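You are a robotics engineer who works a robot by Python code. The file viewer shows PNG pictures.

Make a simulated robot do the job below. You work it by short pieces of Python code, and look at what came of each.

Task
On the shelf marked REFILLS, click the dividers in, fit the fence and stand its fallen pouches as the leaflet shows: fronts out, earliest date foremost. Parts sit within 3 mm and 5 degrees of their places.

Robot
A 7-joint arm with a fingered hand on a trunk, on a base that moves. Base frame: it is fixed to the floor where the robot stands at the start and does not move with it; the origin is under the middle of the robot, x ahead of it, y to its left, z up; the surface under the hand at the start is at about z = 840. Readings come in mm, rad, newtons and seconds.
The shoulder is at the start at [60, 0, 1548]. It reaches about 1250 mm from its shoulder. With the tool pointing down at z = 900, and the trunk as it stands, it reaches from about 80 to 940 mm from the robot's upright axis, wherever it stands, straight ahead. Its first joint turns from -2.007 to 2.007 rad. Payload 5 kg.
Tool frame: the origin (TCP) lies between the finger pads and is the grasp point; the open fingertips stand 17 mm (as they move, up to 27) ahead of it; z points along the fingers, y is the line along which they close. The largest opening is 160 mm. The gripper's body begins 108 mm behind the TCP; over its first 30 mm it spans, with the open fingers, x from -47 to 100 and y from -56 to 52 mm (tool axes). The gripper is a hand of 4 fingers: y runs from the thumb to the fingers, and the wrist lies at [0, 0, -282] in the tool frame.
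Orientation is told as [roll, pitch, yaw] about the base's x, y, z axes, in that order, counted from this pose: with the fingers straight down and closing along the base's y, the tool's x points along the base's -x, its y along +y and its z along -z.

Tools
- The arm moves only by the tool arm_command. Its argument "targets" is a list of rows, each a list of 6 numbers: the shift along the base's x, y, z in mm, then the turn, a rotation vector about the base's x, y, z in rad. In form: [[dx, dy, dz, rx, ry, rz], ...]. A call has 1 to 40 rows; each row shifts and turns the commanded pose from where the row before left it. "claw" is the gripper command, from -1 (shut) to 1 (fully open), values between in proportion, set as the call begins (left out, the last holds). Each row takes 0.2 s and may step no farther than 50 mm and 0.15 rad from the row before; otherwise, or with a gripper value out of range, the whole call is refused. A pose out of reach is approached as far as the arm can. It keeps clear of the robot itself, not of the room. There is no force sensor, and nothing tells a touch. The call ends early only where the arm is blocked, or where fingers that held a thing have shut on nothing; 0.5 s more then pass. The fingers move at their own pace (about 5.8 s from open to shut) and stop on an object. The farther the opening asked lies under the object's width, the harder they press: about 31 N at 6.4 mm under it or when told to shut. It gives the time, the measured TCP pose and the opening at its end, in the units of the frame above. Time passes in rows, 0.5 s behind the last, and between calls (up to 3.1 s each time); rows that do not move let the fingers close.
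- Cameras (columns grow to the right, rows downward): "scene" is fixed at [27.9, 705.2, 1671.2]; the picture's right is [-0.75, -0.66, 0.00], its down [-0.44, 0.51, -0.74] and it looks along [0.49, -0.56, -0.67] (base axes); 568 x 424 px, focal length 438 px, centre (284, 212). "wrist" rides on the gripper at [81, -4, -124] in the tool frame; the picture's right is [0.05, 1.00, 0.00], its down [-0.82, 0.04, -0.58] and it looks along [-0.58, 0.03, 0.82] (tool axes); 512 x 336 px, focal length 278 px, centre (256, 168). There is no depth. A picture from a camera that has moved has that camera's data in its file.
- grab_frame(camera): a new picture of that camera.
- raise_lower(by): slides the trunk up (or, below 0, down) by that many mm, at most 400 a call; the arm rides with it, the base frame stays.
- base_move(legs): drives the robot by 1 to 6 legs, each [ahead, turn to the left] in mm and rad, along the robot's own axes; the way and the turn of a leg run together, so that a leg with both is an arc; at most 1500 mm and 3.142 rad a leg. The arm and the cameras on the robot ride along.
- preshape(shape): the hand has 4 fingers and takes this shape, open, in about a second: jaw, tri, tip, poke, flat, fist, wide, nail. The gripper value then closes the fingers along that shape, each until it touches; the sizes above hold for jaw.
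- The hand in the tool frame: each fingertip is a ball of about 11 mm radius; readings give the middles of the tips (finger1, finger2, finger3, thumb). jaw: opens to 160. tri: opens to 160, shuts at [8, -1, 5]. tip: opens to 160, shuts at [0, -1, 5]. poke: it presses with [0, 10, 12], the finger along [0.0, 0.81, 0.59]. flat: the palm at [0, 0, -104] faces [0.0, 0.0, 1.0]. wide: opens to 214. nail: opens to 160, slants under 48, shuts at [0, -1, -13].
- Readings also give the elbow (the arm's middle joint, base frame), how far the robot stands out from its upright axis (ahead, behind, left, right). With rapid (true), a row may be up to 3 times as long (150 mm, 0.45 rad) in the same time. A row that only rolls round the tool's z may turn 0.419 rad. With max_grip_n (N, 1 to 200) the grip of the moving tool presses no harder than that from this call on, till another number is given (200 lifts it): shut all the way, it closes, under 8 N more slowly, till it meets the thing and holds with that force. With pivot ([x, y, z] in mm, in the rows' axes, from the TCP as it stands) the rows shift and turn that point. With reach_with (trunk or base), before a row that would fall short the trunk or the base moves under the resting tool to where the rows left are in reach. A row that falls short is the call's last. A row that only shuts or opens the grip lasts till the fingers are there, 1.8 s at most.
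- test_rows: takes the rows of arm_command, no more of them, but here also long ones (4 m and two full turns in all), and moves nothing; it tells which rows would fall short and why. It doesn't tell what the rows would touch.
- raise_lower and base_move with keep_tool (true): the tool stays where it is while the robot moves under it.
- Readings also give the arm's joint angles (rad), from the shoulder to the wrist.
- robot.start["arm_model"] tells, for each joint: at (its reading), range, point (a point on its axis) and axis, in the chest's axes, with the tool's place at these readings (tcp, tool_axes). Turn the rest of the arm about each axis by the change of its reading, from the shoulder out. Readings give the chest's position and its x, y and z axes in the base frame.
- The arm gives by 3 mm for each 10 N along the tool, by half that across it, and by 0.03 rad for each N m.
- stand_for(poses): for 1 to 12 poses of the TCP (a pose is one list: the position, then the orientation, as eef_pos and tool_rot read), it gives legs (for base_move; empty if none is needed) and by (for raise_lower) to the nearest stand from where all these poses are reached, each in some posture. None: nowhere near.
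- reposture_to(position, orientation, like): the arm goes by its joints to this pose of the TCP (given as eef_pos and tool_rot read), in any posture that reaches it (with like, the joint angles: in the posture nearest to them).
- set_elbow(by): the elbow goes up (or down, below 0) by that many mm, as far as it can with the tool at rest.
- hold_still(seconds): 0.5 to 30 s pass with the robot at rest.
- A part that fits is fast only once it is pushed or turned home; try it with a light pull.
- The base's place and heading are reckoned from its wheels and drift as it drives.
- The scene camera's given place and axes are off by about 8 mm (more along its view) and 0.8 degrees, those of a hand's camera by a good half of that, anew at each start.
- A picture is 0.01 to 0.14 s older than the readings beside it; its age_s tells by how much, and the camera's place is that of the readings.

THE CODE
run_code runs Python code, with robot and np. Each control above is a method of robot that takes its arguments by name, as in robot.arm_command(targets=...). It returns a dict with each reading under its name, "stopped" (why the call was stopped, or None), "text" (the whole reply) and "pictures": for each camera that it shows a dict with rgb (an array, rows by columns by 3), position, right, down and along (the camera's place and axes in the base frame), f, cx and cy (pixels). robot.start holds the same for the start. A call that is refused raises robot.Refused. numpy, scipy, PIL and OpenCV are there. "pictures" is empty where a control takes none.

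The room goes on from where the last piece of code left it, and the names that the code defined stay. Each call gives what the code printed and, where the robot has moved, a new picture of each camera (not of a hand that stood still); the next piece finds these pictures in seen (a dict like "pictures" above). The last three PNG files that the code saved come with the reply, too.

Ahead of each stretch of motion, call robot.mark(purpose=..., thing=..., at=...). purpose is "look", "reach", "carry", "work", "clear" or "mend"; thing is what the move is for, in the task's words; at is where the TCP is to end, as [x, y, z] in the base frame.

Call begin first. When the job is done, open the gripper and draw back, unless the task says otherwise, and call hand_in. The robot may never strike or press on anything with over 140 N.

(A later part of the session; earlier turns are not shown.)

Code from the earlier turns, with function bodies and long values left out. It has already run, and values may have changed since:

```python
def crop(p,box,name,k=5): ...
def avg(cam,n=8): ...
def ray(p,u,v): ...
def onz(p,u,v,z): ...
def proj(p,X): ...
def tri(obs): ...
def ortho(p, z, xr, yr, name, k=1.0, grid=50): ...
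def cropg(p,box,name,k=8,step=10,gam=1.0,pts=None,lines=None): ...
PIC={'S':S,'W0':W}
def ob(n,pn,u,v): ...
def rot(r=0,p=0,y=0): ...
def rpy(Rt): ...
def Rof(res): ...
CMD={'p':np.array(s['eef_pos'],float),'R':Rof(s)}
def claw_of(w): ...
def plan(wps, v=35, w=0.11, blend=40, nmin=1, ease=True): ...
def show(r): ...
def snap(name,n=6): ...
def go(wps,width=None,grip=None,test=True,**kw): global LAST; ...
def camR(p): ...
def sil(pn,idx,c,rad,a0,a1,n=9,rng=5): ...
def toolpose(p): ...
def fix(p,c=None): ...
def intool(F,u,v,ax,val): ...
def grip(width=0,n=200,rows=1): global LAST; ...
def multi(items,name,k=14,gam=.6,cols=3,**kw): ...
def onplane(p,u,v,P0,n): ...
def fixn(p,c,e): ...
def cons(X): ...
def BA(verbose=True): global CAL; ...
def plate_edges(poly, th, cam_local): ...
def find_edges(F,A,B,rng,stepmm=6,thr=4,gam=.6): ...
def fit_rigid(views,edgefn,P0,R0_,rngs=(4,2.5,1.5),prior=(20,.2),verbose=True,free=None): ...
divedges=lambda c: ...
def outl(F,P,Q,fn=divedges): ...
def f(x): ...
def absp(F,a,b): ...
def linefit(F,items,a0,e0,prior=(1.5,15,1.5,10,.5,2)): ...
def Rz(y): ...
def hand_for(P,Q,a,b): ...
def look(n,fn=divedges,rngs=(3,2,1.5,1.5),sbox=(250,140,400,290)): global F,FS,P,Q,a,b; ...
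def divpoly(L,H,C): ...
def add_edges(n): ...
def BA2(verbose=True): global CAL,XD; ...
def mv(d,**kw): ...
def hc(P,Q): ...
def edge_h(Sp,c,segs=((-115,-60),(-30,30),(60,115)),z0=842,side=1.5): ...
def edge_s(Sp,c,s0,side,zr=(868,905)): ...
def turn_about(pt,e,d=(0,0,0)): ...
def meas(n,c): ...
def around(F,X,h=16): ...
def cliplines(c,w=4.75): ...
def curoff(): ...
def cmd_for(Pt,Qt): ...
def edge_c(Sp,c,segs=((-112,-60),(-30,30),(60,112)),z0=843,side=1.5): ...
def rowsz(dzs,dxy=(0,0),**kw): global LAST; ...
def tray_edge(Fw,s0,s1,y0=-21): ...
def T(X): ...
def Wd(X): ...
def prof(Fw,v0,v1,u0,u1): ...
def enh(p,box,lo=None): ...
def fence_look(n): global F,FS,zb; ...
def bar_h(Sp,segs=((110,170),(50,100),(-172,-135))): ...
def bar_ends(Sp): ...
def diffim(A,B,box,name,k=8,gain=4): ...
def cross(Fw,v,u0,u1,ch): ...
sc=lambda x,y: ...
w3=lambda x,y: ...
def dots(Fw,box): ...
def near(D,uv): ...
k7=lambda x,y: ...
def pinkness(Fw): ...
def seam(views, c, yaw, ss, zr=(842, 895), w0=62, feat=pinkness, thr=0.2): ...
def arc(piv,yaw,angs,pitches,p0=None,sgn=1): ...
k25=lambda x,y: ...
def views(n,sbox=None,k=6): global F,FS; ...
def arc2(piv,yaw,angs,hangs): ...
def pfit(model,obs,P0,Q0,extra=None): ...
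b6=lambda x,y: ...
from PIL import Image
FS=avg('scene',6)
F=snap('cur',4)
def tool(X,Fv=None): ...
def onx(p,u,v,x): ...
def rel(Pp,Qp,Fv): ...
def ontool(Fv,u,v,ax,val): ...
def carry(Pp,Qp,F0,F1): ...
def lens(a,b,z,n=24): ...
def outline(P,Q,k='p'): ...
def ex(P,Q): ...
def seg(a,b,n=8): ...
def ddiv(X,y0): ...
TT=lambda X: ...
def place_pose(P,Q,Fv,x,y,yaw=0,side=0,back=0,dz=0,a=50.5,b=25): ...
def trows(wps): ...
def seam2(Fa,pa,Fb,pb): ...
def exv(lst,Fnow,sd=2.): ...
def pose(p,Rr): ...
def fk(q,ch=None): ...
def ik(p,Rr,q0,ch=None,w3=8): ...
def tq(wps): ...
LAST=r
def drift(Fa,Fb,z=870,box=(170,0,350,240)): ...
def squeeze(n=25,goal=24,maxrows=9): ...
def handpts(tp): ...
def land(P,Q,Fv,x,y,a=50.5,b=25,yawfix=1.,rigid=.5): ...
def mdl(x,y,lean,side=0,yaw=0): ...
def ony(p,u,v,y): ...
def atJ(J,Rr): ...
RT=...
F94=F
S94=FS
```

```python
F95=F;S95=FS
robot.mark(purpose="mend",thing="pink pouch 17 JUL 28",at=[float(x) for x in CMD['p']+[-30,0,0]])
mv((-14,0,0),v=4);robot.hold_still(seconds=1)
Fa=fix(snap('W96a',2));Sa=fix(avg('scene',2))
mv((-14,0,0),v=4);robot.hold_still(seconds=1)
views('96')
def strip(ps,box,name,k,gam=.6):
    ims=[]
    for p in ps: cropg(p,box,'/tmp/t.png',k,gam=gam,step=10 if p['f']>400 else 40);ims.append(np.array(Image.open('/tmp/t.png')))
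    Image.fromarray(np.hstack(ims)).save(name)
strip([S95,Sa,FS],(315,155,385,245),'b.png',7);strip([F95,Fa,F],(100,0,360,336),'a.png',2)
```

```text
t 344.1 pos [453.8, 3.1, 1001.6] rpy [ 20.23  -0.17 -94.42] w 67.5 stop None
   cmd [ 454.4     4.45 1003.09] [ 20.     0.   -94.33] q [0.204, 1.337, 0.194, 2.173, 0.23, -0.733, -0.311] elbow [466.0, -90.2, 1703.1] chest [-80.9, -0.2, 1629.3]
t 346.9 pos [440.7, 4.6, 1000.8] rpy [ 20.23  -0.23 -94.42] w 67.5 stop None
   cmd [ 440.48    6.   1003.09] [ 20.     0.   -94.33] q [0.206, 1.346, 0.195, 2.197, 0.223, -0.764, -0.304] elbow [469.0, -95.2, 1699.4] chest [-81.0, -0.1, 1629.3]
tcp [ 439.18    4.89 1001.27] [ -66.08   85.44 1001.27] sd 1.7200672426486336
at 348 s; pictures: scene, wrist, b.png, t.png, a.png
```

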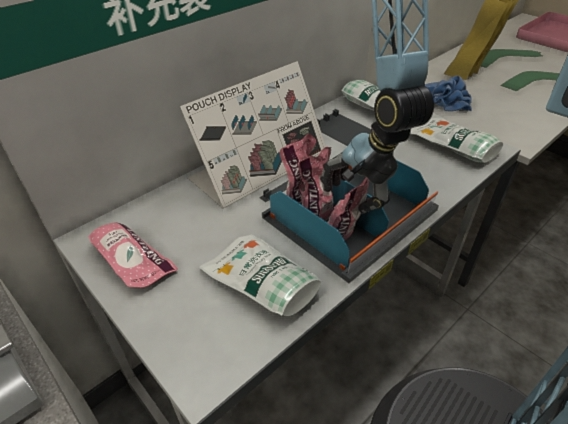

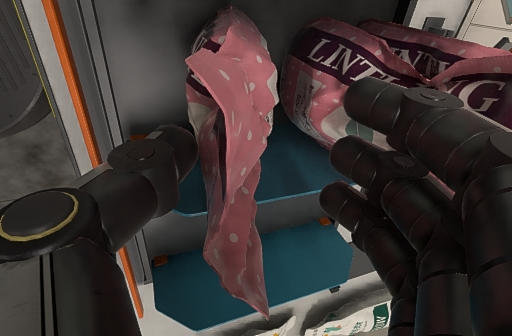

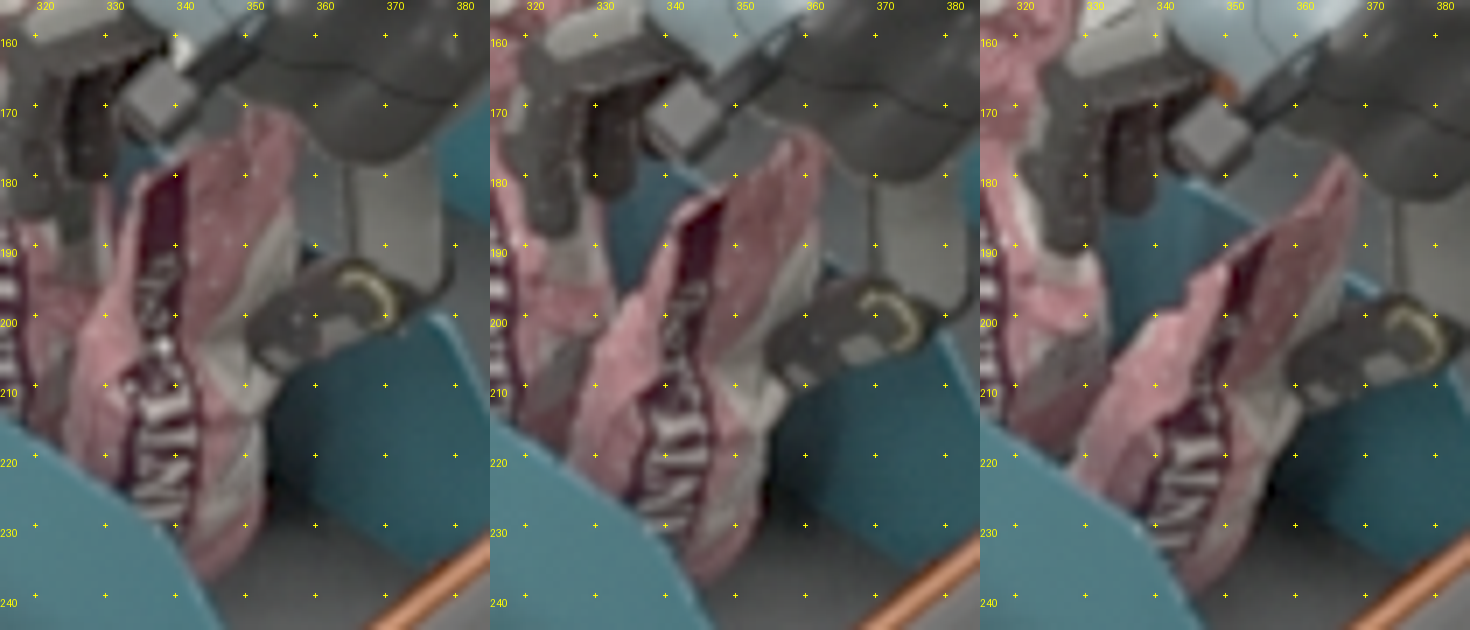

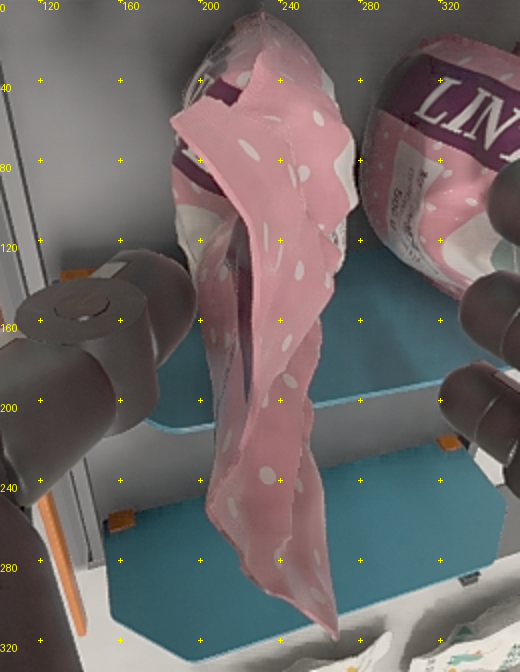

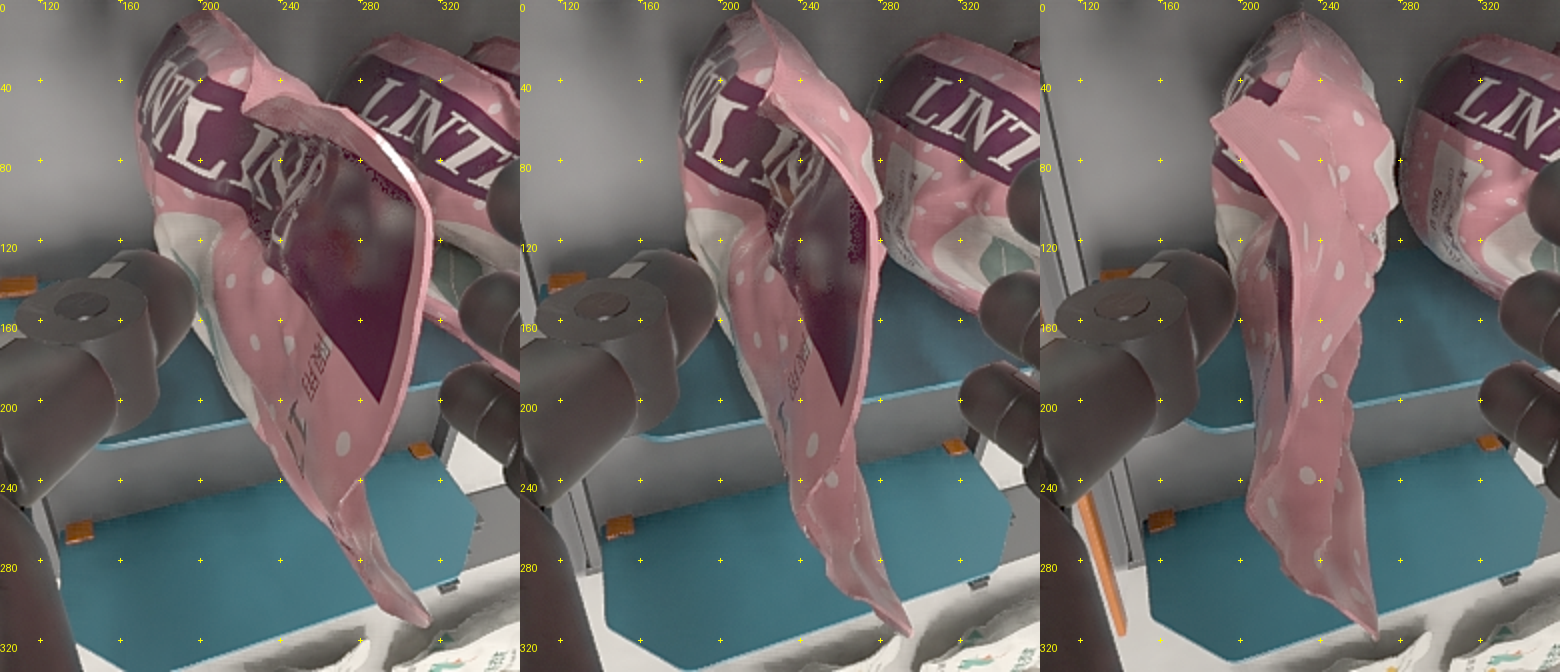

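```python
F96=F;S96=FS
def strip(ps,boxes,name,k,gam=.6,step=None):
    ims=[]
    if not isinstance(boxes,list): boxes=[boxes]*len(ps)
    for p,box in zip(ps,boxes): cropg(p,box,name,k,gam=gam,step=step if step is not None else (10 if p['f']>400 else 40));ims.append(np.array(Image.open(name)))
    Image.fromarray(np.hstack(ims)).save(name)
strip([fix(PIC[n]) for n in ['S68','S70','S71','S73','S74']],(430,155,470,200),'a.png',8,gam=.8,step=0)
strip([fix(PIC[n]) for n in ['S63','S75','S76','S89']],[(295,160,340,205),(420,145,465,190),(315,172,360,217),(330,207,375,252)],'b.png',9,gam=.6,step=0)
print('R PR',T(tri([(F95,290,201),(S95,342,177.3)])[0]),'Tb',T(tri([(F94,198,85),(S94,338,215)])[0]),'Nc',T(tri([(F94,187,78),(S94,338.5,219.5)])[0]))
print('RI Nc',T(tri([(F96,350,70),(S96,317,201.5)])[0]),'L1c',T(tri([(F96,307,55),(S96,316.5,212)])[0]))
cropg(F96,(160,0,420,180),'c.png',5,gam=.45,step=10)
```

```text
R PR [ -60.84  119.22 1064.31] Tb [-54.54 110.45 937.56] Nc [-58.22 110.81 925.07]
RI Nc [ 21.68 109.87 936.7 ] L1c [ 14.68 110.97 898.49]
at 348 s; pictures: a.png, b.png, c.png
```

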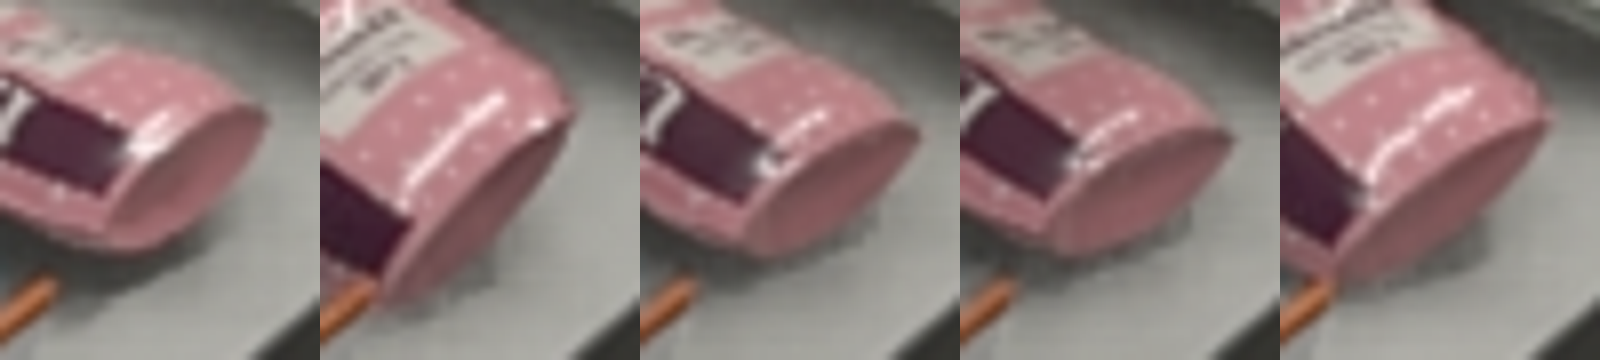

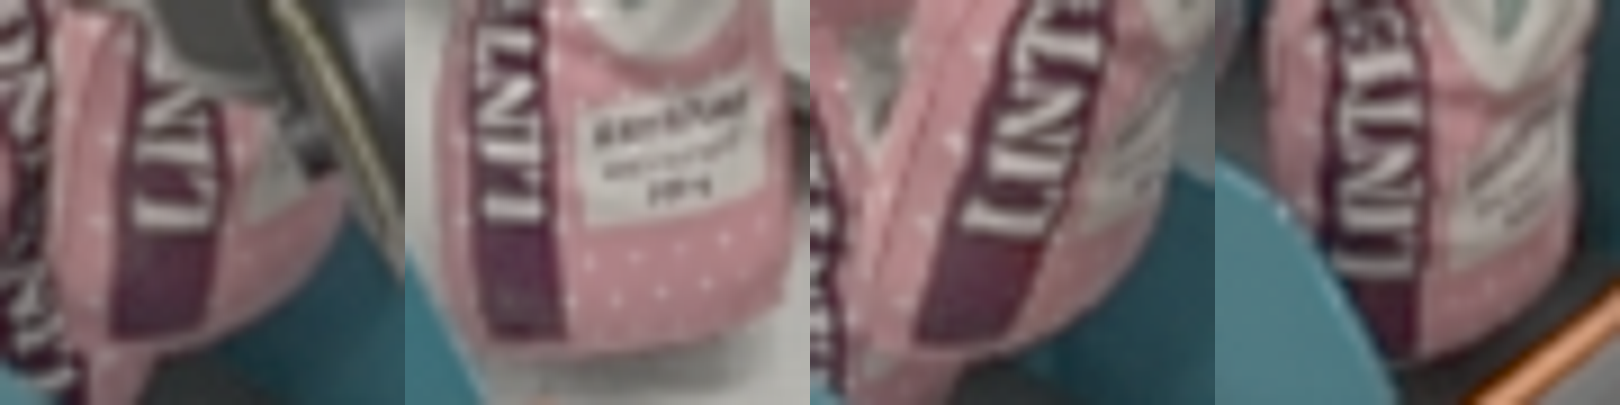

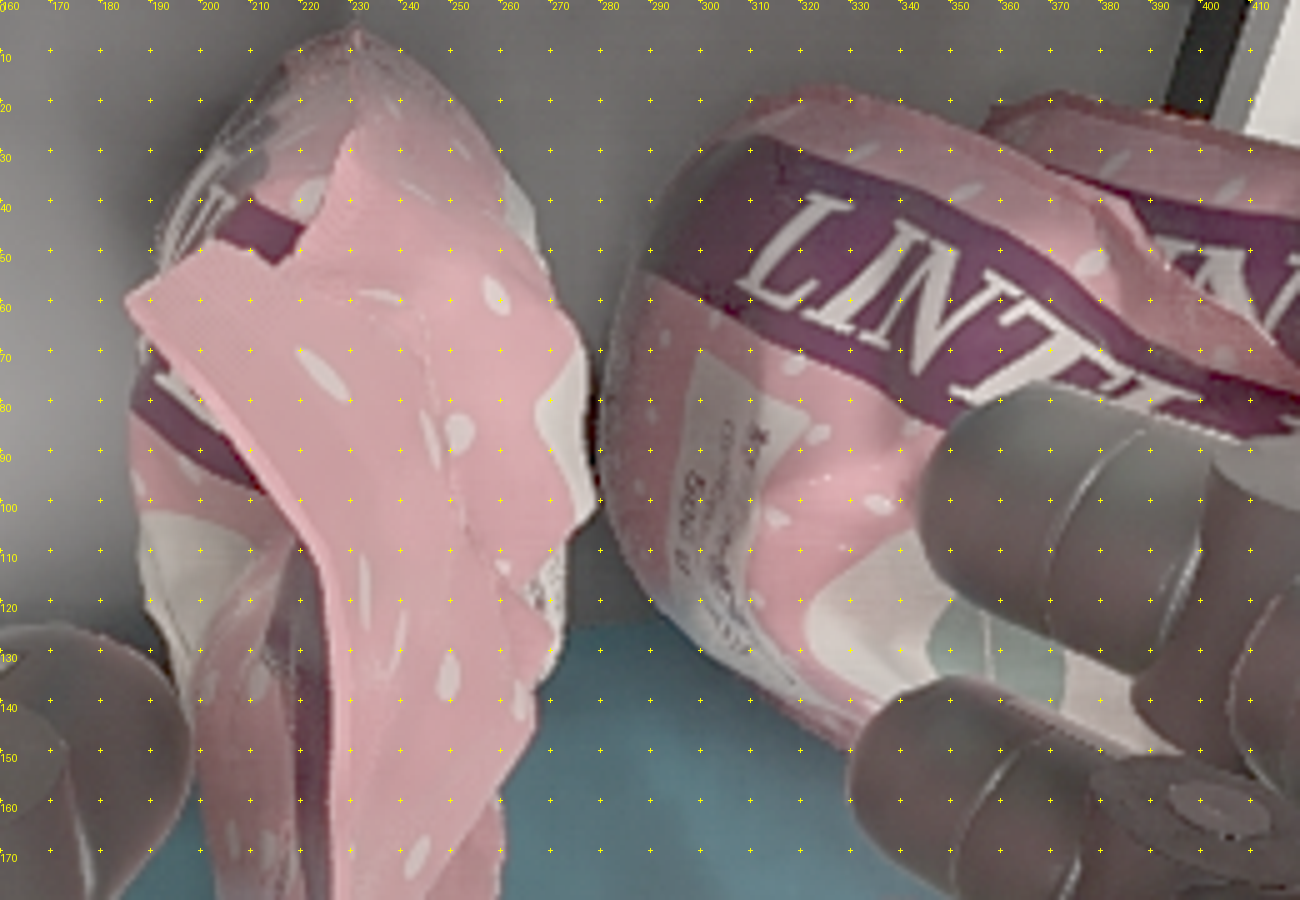

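```python
o_=CMD['p']-F['tcp'];print(o_)
robot.mark(purpose="mend",thing="pink pouch 17 JUL 28",at=[float(x) for x in Wd([-24,90,958])])
go([(Wd([-70,90,982])+o_,Rz(2)*RT(14))],v=6,w=.04)
w=squeeze(n=200,goal=16,maxrows=4)
Rs=Rz(2)*RT(6)
go([(Wd([-45,90,984])+o_,Rz(2)*RT(9)),(Wd([-22,90,983])+o_,Rs)],v=6,w=.04,blend=10)
Ss=[fix(avg('scene',1))];Fs=[fix(snap('W97a',1))]
for dz in (12,12):
    mv((0,0,-dz),v=4,ease=False);Fs.append(fix(snap('W97b',1)));Ss.append(fix(avg('scene',1)));print('give',Fs[-1]['tcp']-CMD['p']+o_,LAST['fingertips'])
strip(Ss,(305,155,375,245),'b.png',7);strip(Fs,(100,0,360,336),'a.png',2)
```

```text
[1.3  1.11 1.82]
t 349.4 pos [437.3, 9.2, 981.8] rpy [ 14.44   0.   -94.54] w 68.3 stop None
   cmd [437.09  10.97 983.82] [ 14.     0.   -94.33] q [0.175, 1.351, 0.18, 2.135, 0.278, -0.613, -0.323] elbow [469.2, -75.9, 1695.6] chest [-81.0, -0.3, 1629.3]
353.8 9.1 [  5.1   3.2  -0.5 -22.1]
t 356.9 pos [485.1, 5.9, 983.4] rpy [  6.25  -0.11 -94.48] w 7.5 stop None
   cmd [484.8    5.67 984.82] [  6.     0.   -94.33] q [0.084, 1.295, 0.098, 1.979, 0.387, -0.26, -0.363] elbow [474.6, -37.9, 1723.8] chest [-80.9, -0.2, 1629.3]
t 357.9 pos [484.5, 4.6, 973.9] rpy [  6.02  -0.17 -94.54] w 7.6 stop None
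   cmd [484.8    5.67 972.82] [  6.     0.   -94.33] q [0.086, 1.312, 0.096, 1.963, 0.384, -0.258, -0.363] elbow [474.2, -35.2, 1713.7] chest [-81.4, -0.2, 1629.4]
give [0.73 1.51 3.23] [[30.5, 3.1, 3.8], [0.0, 0.9, 3.6], [-29.7, -4.1, 2.9], [-0.7, -22.8, 3.1]]
t 359.0 pos [485.6, 5.2, 964.4] rpy [  5.96  -0.17 -94.54] w 7.8 stop None
   cmd [484.8    5.67 960.82] [  6.     0.   -94.33] q [0.082, 1.332, 0.094, 1.944, 0.384, -0.255, -0.361] elbow [473.8, -30.7, 1705.7] chest [-81.8, 0.2, 1628.4]
give [2.17 0.82 5.28] [[29.3, 2.5, 2.9], [-0.4, 1.8, 4.9], [-30.4, -5.7, 2.2], [0.0, -22.4, 3.3]]
at 359 s; pictures: scene, wrist, b.png, a.png
```

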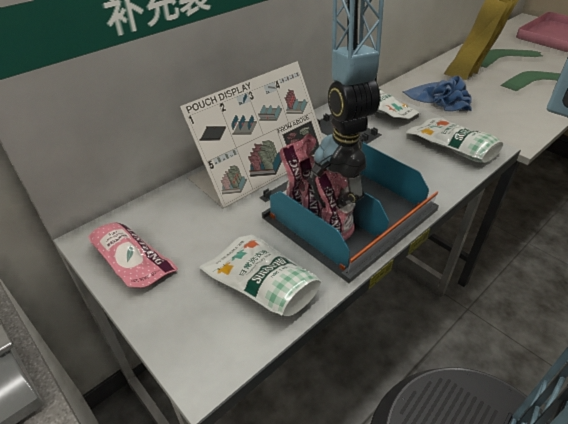

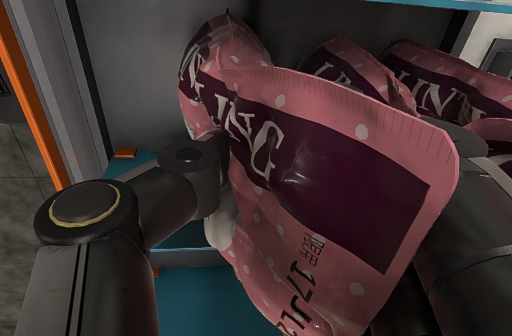

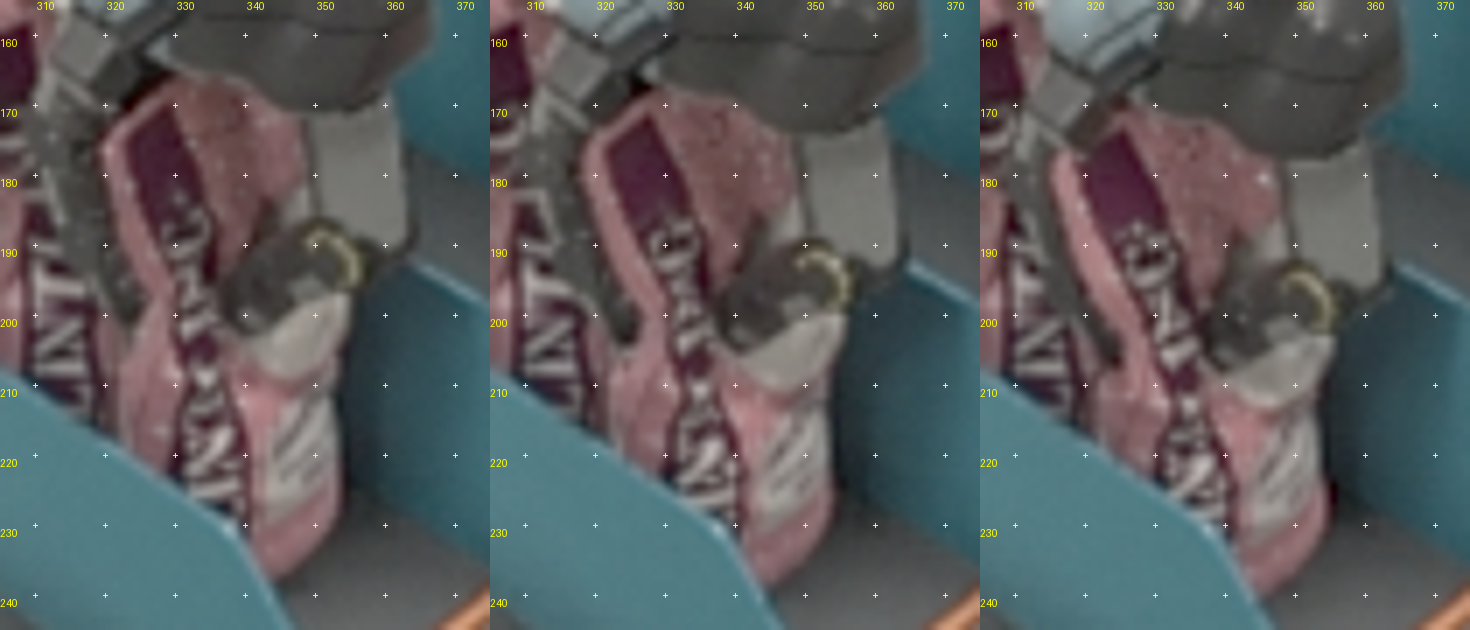

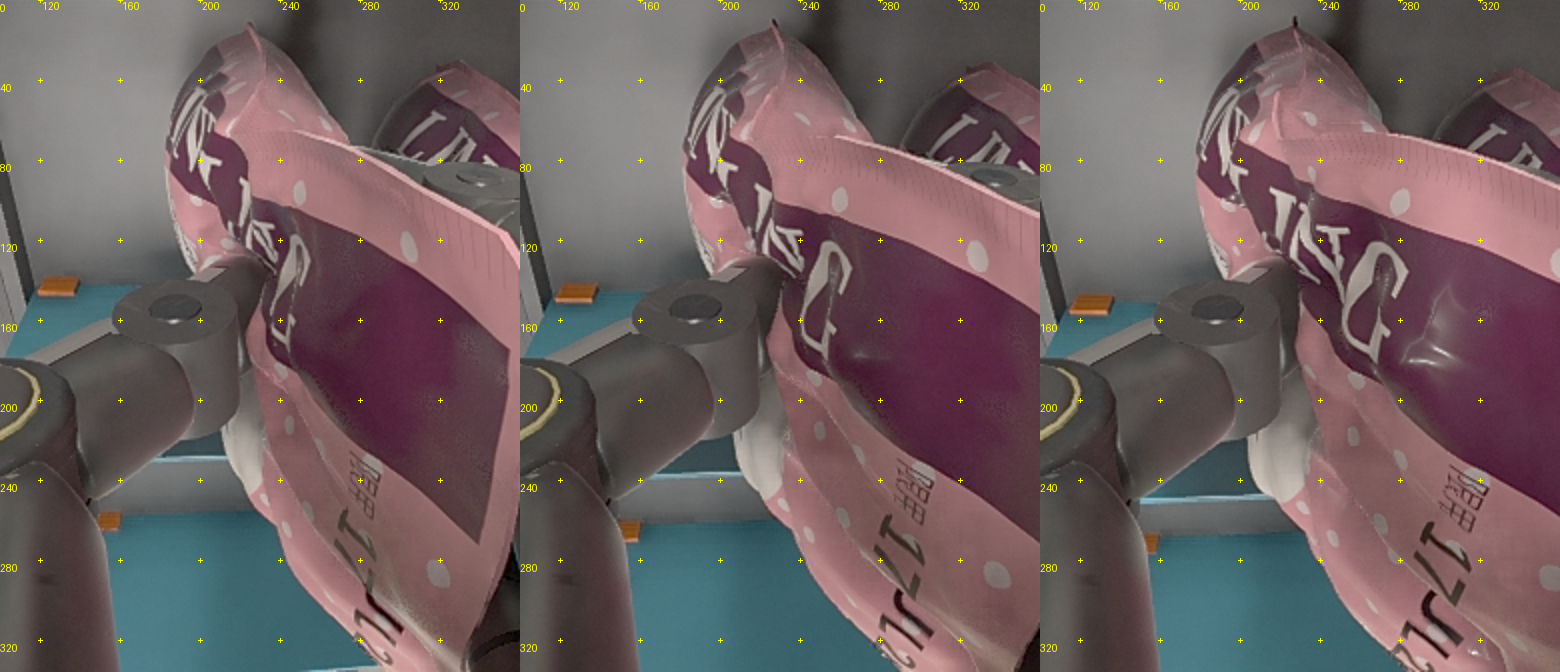

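```python
go([(Wd([-8,90,952])+o_,Rz(2)*RT(18))],v=3,w=.04);robot.hold_still(seconds=2)
Fs=[fix(snap('W98a',1))];Ss=[fix(avg('scene',1))];print('give',Fs[-1]['tcp']-CMD['p']+o_,LAST['fingertips'])
go([(Wd([-14,90,978])+o_,Rz(2)*RT(16)),(Wd([-24,90,979])+o_,Rz(2)*RT(14))],v=5,w=.04,blend=4)
Fs.append(fix(snap('W98b',1)));Ss.append(fix(avg('scene',1)))
mv((-12,0,3),width=50,nmin=6,ease=False);print(LAST['fingertips'])
mv((-4,0,18),width=62,nmin=4,ease=False);robot.hold_still(seconds=1);print(LAST['fingertips'])
views('98')
strip(Ss+[FS],(305,155,375,245),'b.png',7);strip(Fs+[F],(100,0,360,336),'a.png',2)
```

```text
t 361.0 pos [497.6, 4.1, 959.0] rpy [ 17.7   -0.23 -94.37] w 7.8 stop None
   cmd [498.71   4.13 953.82] [ 18.     0.   -94.33] q [0.176, 1.384, 0.182, 2.007, 0.284, -0.578, -0.356] elbow [468.8, -78.1, 1679.0] chest [-80.7, 0.5, 1627.4]
give [0.18 2.76 7.66] [[29.3, 2.5, 2.9], [-0.4, 1.8, 4.9], [-30.4, -5.7, 2.2], [0.2, -22.4, 2.1]]
t 365.9 pos [483.1, 2.6, 979.8] rpy [ 14.27  -0.17 -94.54] w 6.8 stop None
   cmd [482.81   5.89 980.82] [ 14.     0.   -94.33] q [0.162, 1.33, 0.169, 2.049, 0.316, -0.51, -0.358] elbow [470.5, -73.0, 1703.8] chest [-80.8, -1.6, 1626.5]
t 367.8 pos [470.5, 5.4, 980.0] rpy [ 14.32  -0.11 -94.65] w 50.8 stop None
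   cmd [470.88   7.22 983.82] [ 14.     0.   -94.33] q [0.166, 1.332, 0.175, 2.075, 0.309, -0.534, -0.351] elbow [467.5, -73.5, 1704.2] chest [-80.8, -1.6, 1626.5]
[[29.8, 35.3, 6.1], [0.0, 36.4, 5.6], [-29.9, 35.7, 6.0], [-0.3, -38.1, 3.5]]
t 369.0 pos [466.9, 7.1, 999.3] rpy [ 14.32  -0.11 -94.65] w 61.6 stop None
   cmd [ 466.91    7.66 1001.82] [ 14.     0.   -94.33] q [0.164, 1.295, 0.176, 2.114, 0.314, -0.538, -0.346] elbow [466.6, -71.8, 1723.3] chest [-80.9, -1.5, 1626.5]
[[29.8, 40.5, 5.4], [-0.2, 41.0, 6.1], [-30.1, 41.0, 6.5], [0.0, -43.2, 3.8]]
tcp [466.02   7.96 998.82] [-39.74  91.45 998.82] sd 4.743366597847219
at 370 s; pictures: scene, wrist, b.png, a.png
```

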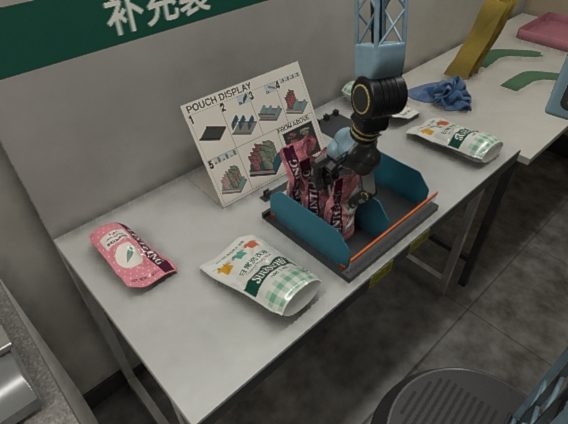

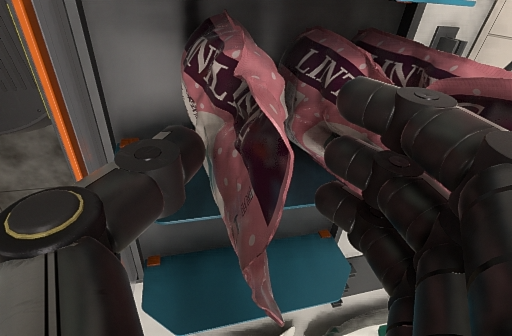

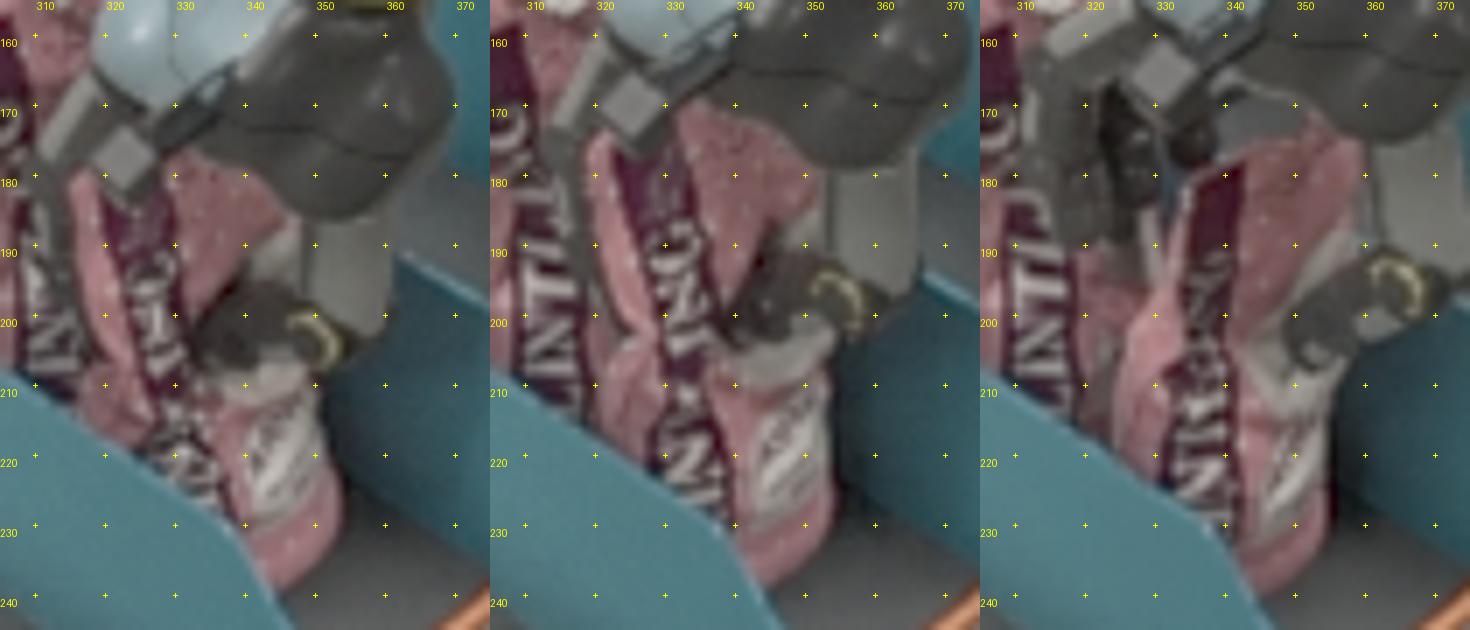

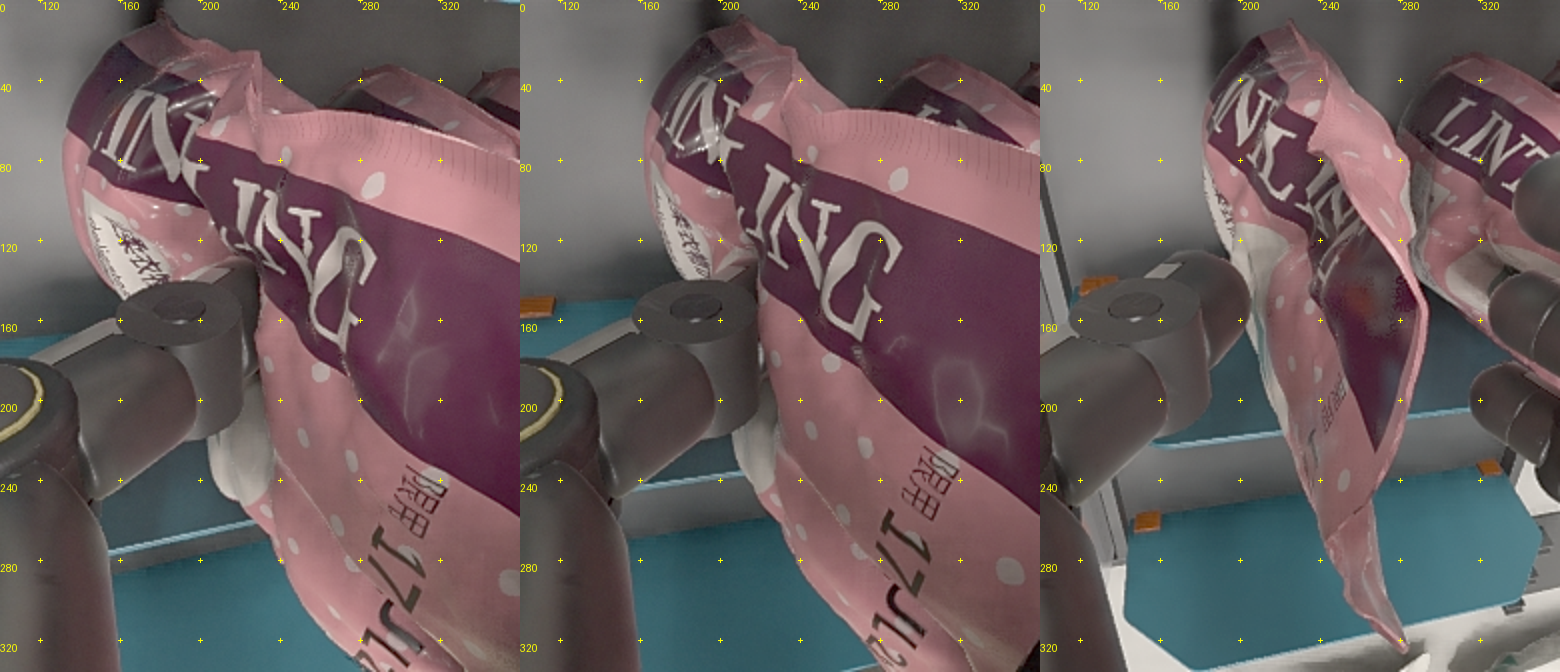

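```python
F98=F;S98=FS
mv((-8,0,0),width=78,nmin=4,ease=False);robot.hold_still(seconds=1.5)
views('99')
strip([S98,FS],(305,155,375,245),'b.png',8);strip([F98,F],(100,0,360,336),'a.png',2.5)
```

```text
t 371.0 pos [458.8, 7.9, 999.5] rpy [ 14.15  -0.06 -94.71] w 76.5 stop None
   cmd [ 458.95    8.54 1001.82] [ 14.     0.   -94.33] q [0.169, 1.297, 0.178, 2.129, 0.307, -0.553, -0.342] elbow [462.0, -71.2, 1720.9] chest [-80.9, -1.5, 1626.5]
tcp [ 459.66    8.15 1000.01] [ -46.08   90.94 1000.01] sd 2.3712129234117363
at 373 s; pictures: scene, wrist, b.png, a.png
```

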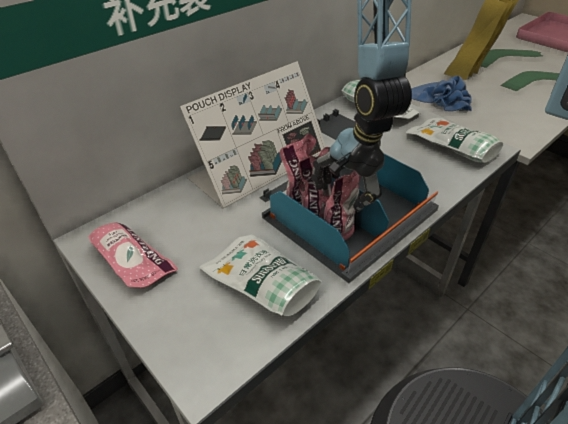

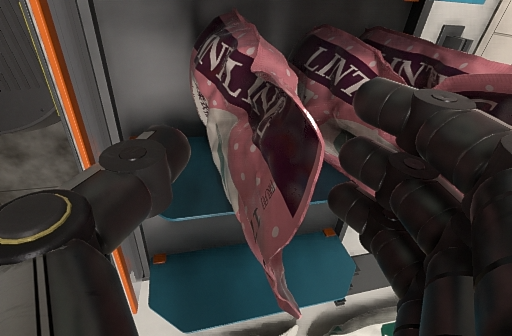

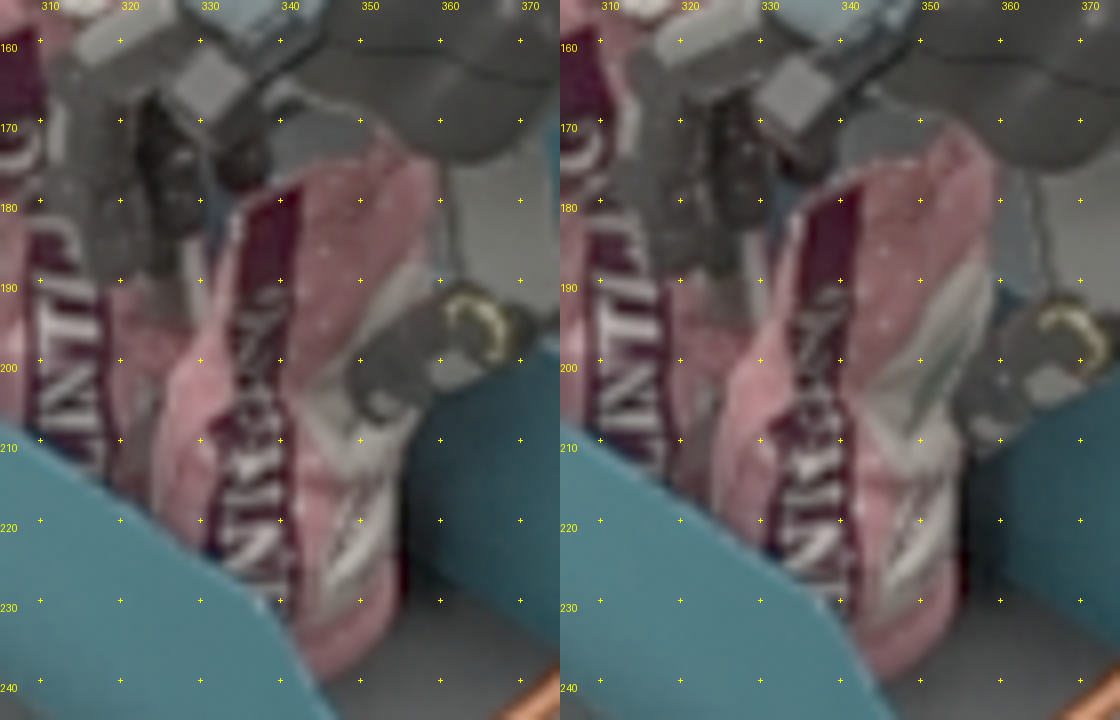

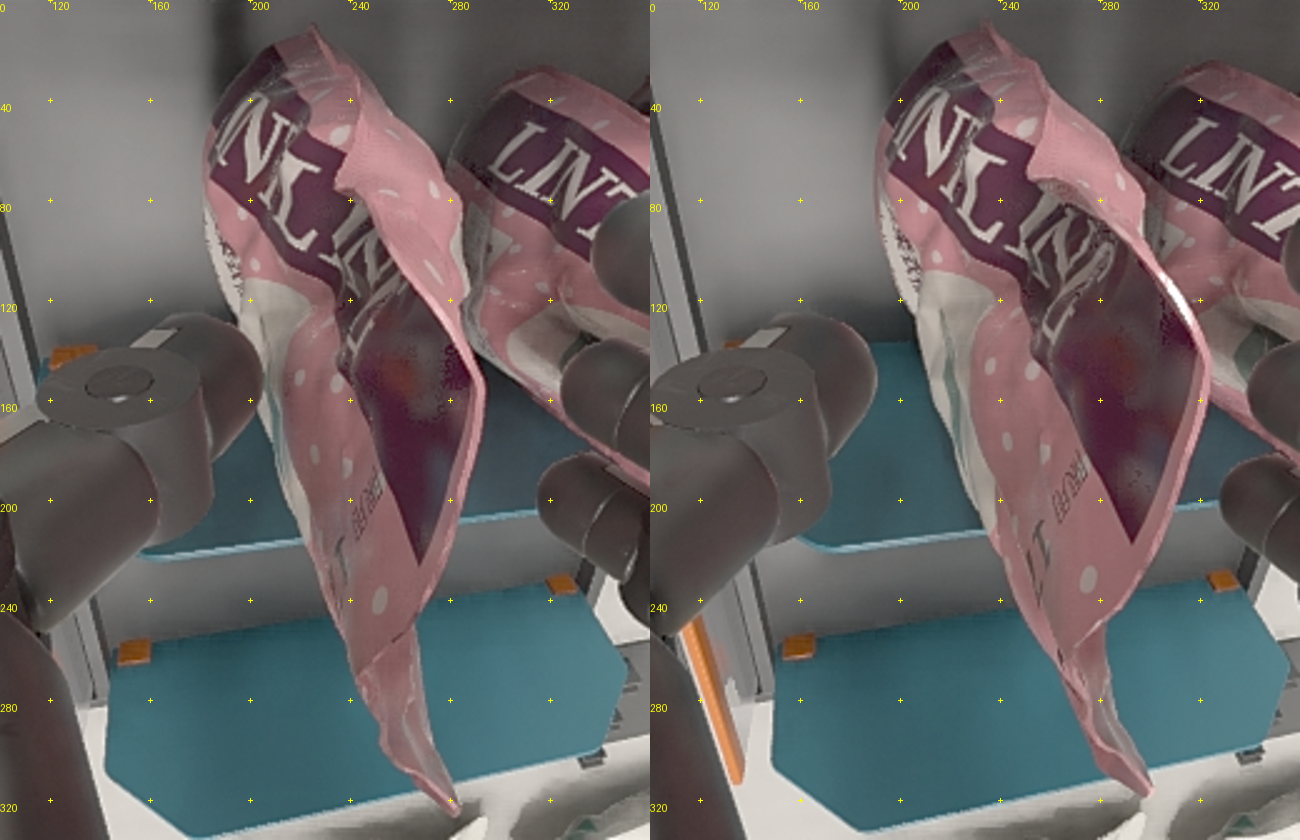

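```python
import inspect
Sx=fix(avg('scene',8))
cropg(Sx,(0,0,568,424),'a.png',2.5,step=40,gam=.8)
```

```text
at 373 s; pictures: a.png
```

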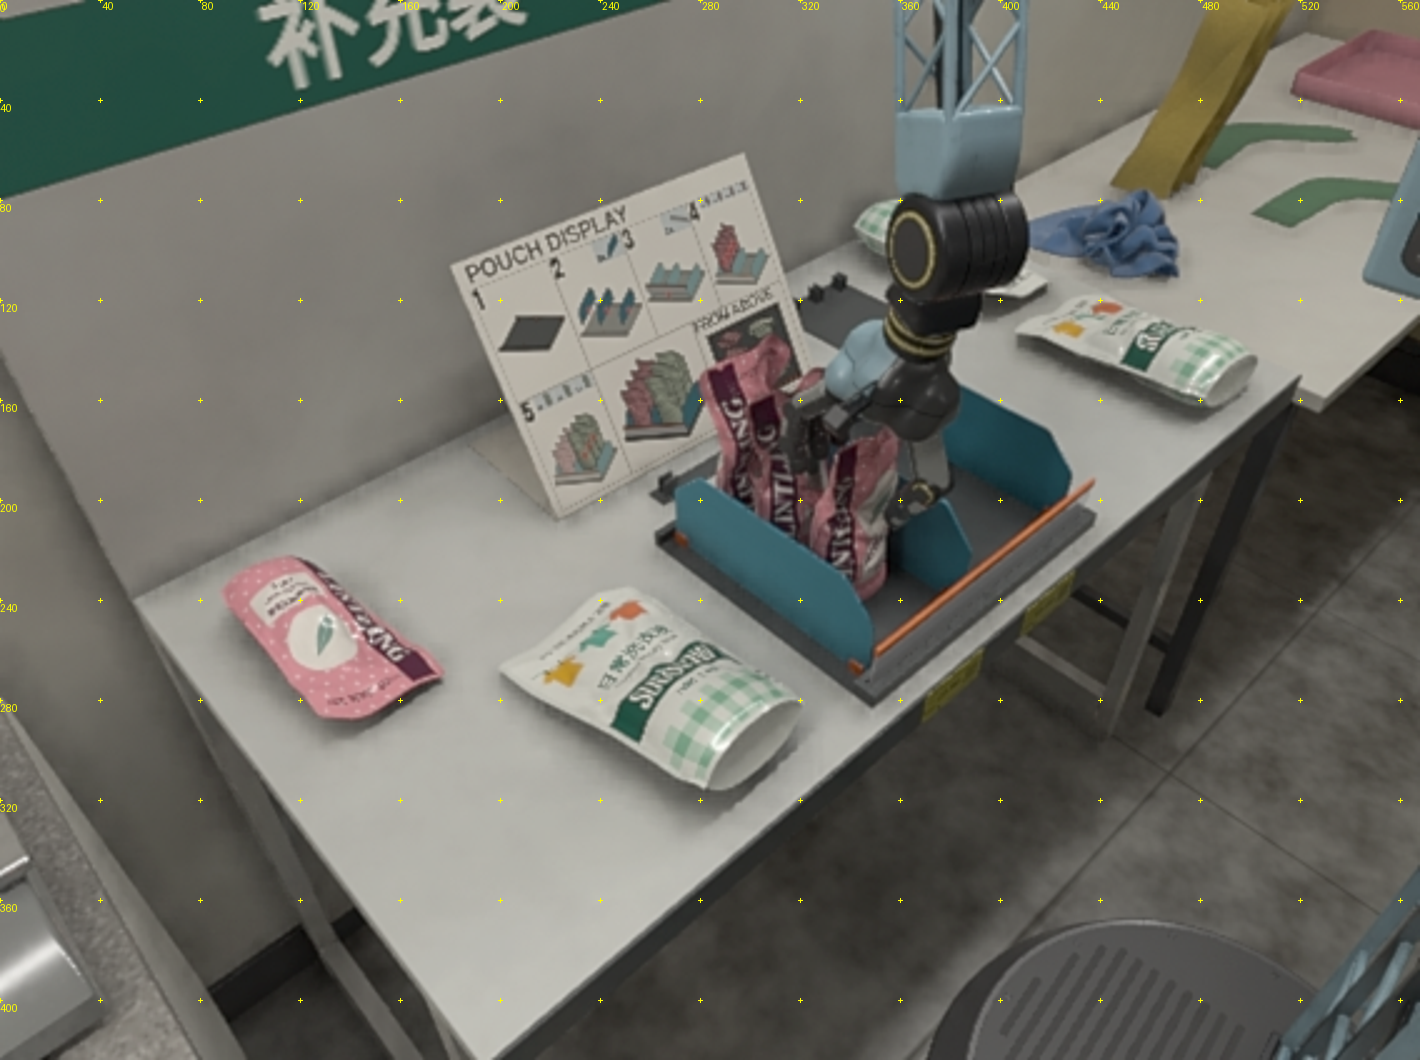

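```python
cropg(Sx,(80,210,190,300),'a.png',11,step=10,gam=.8,pts=[[690,356,849],[712,476,880]])
cropg(Sx,(190,225,330,325),'b.png',9,step=10,gam=1.2,pts=[[656,319,849],[632,155,850]])
```

```text
at 373 s; pictures: a.png, b.png
```

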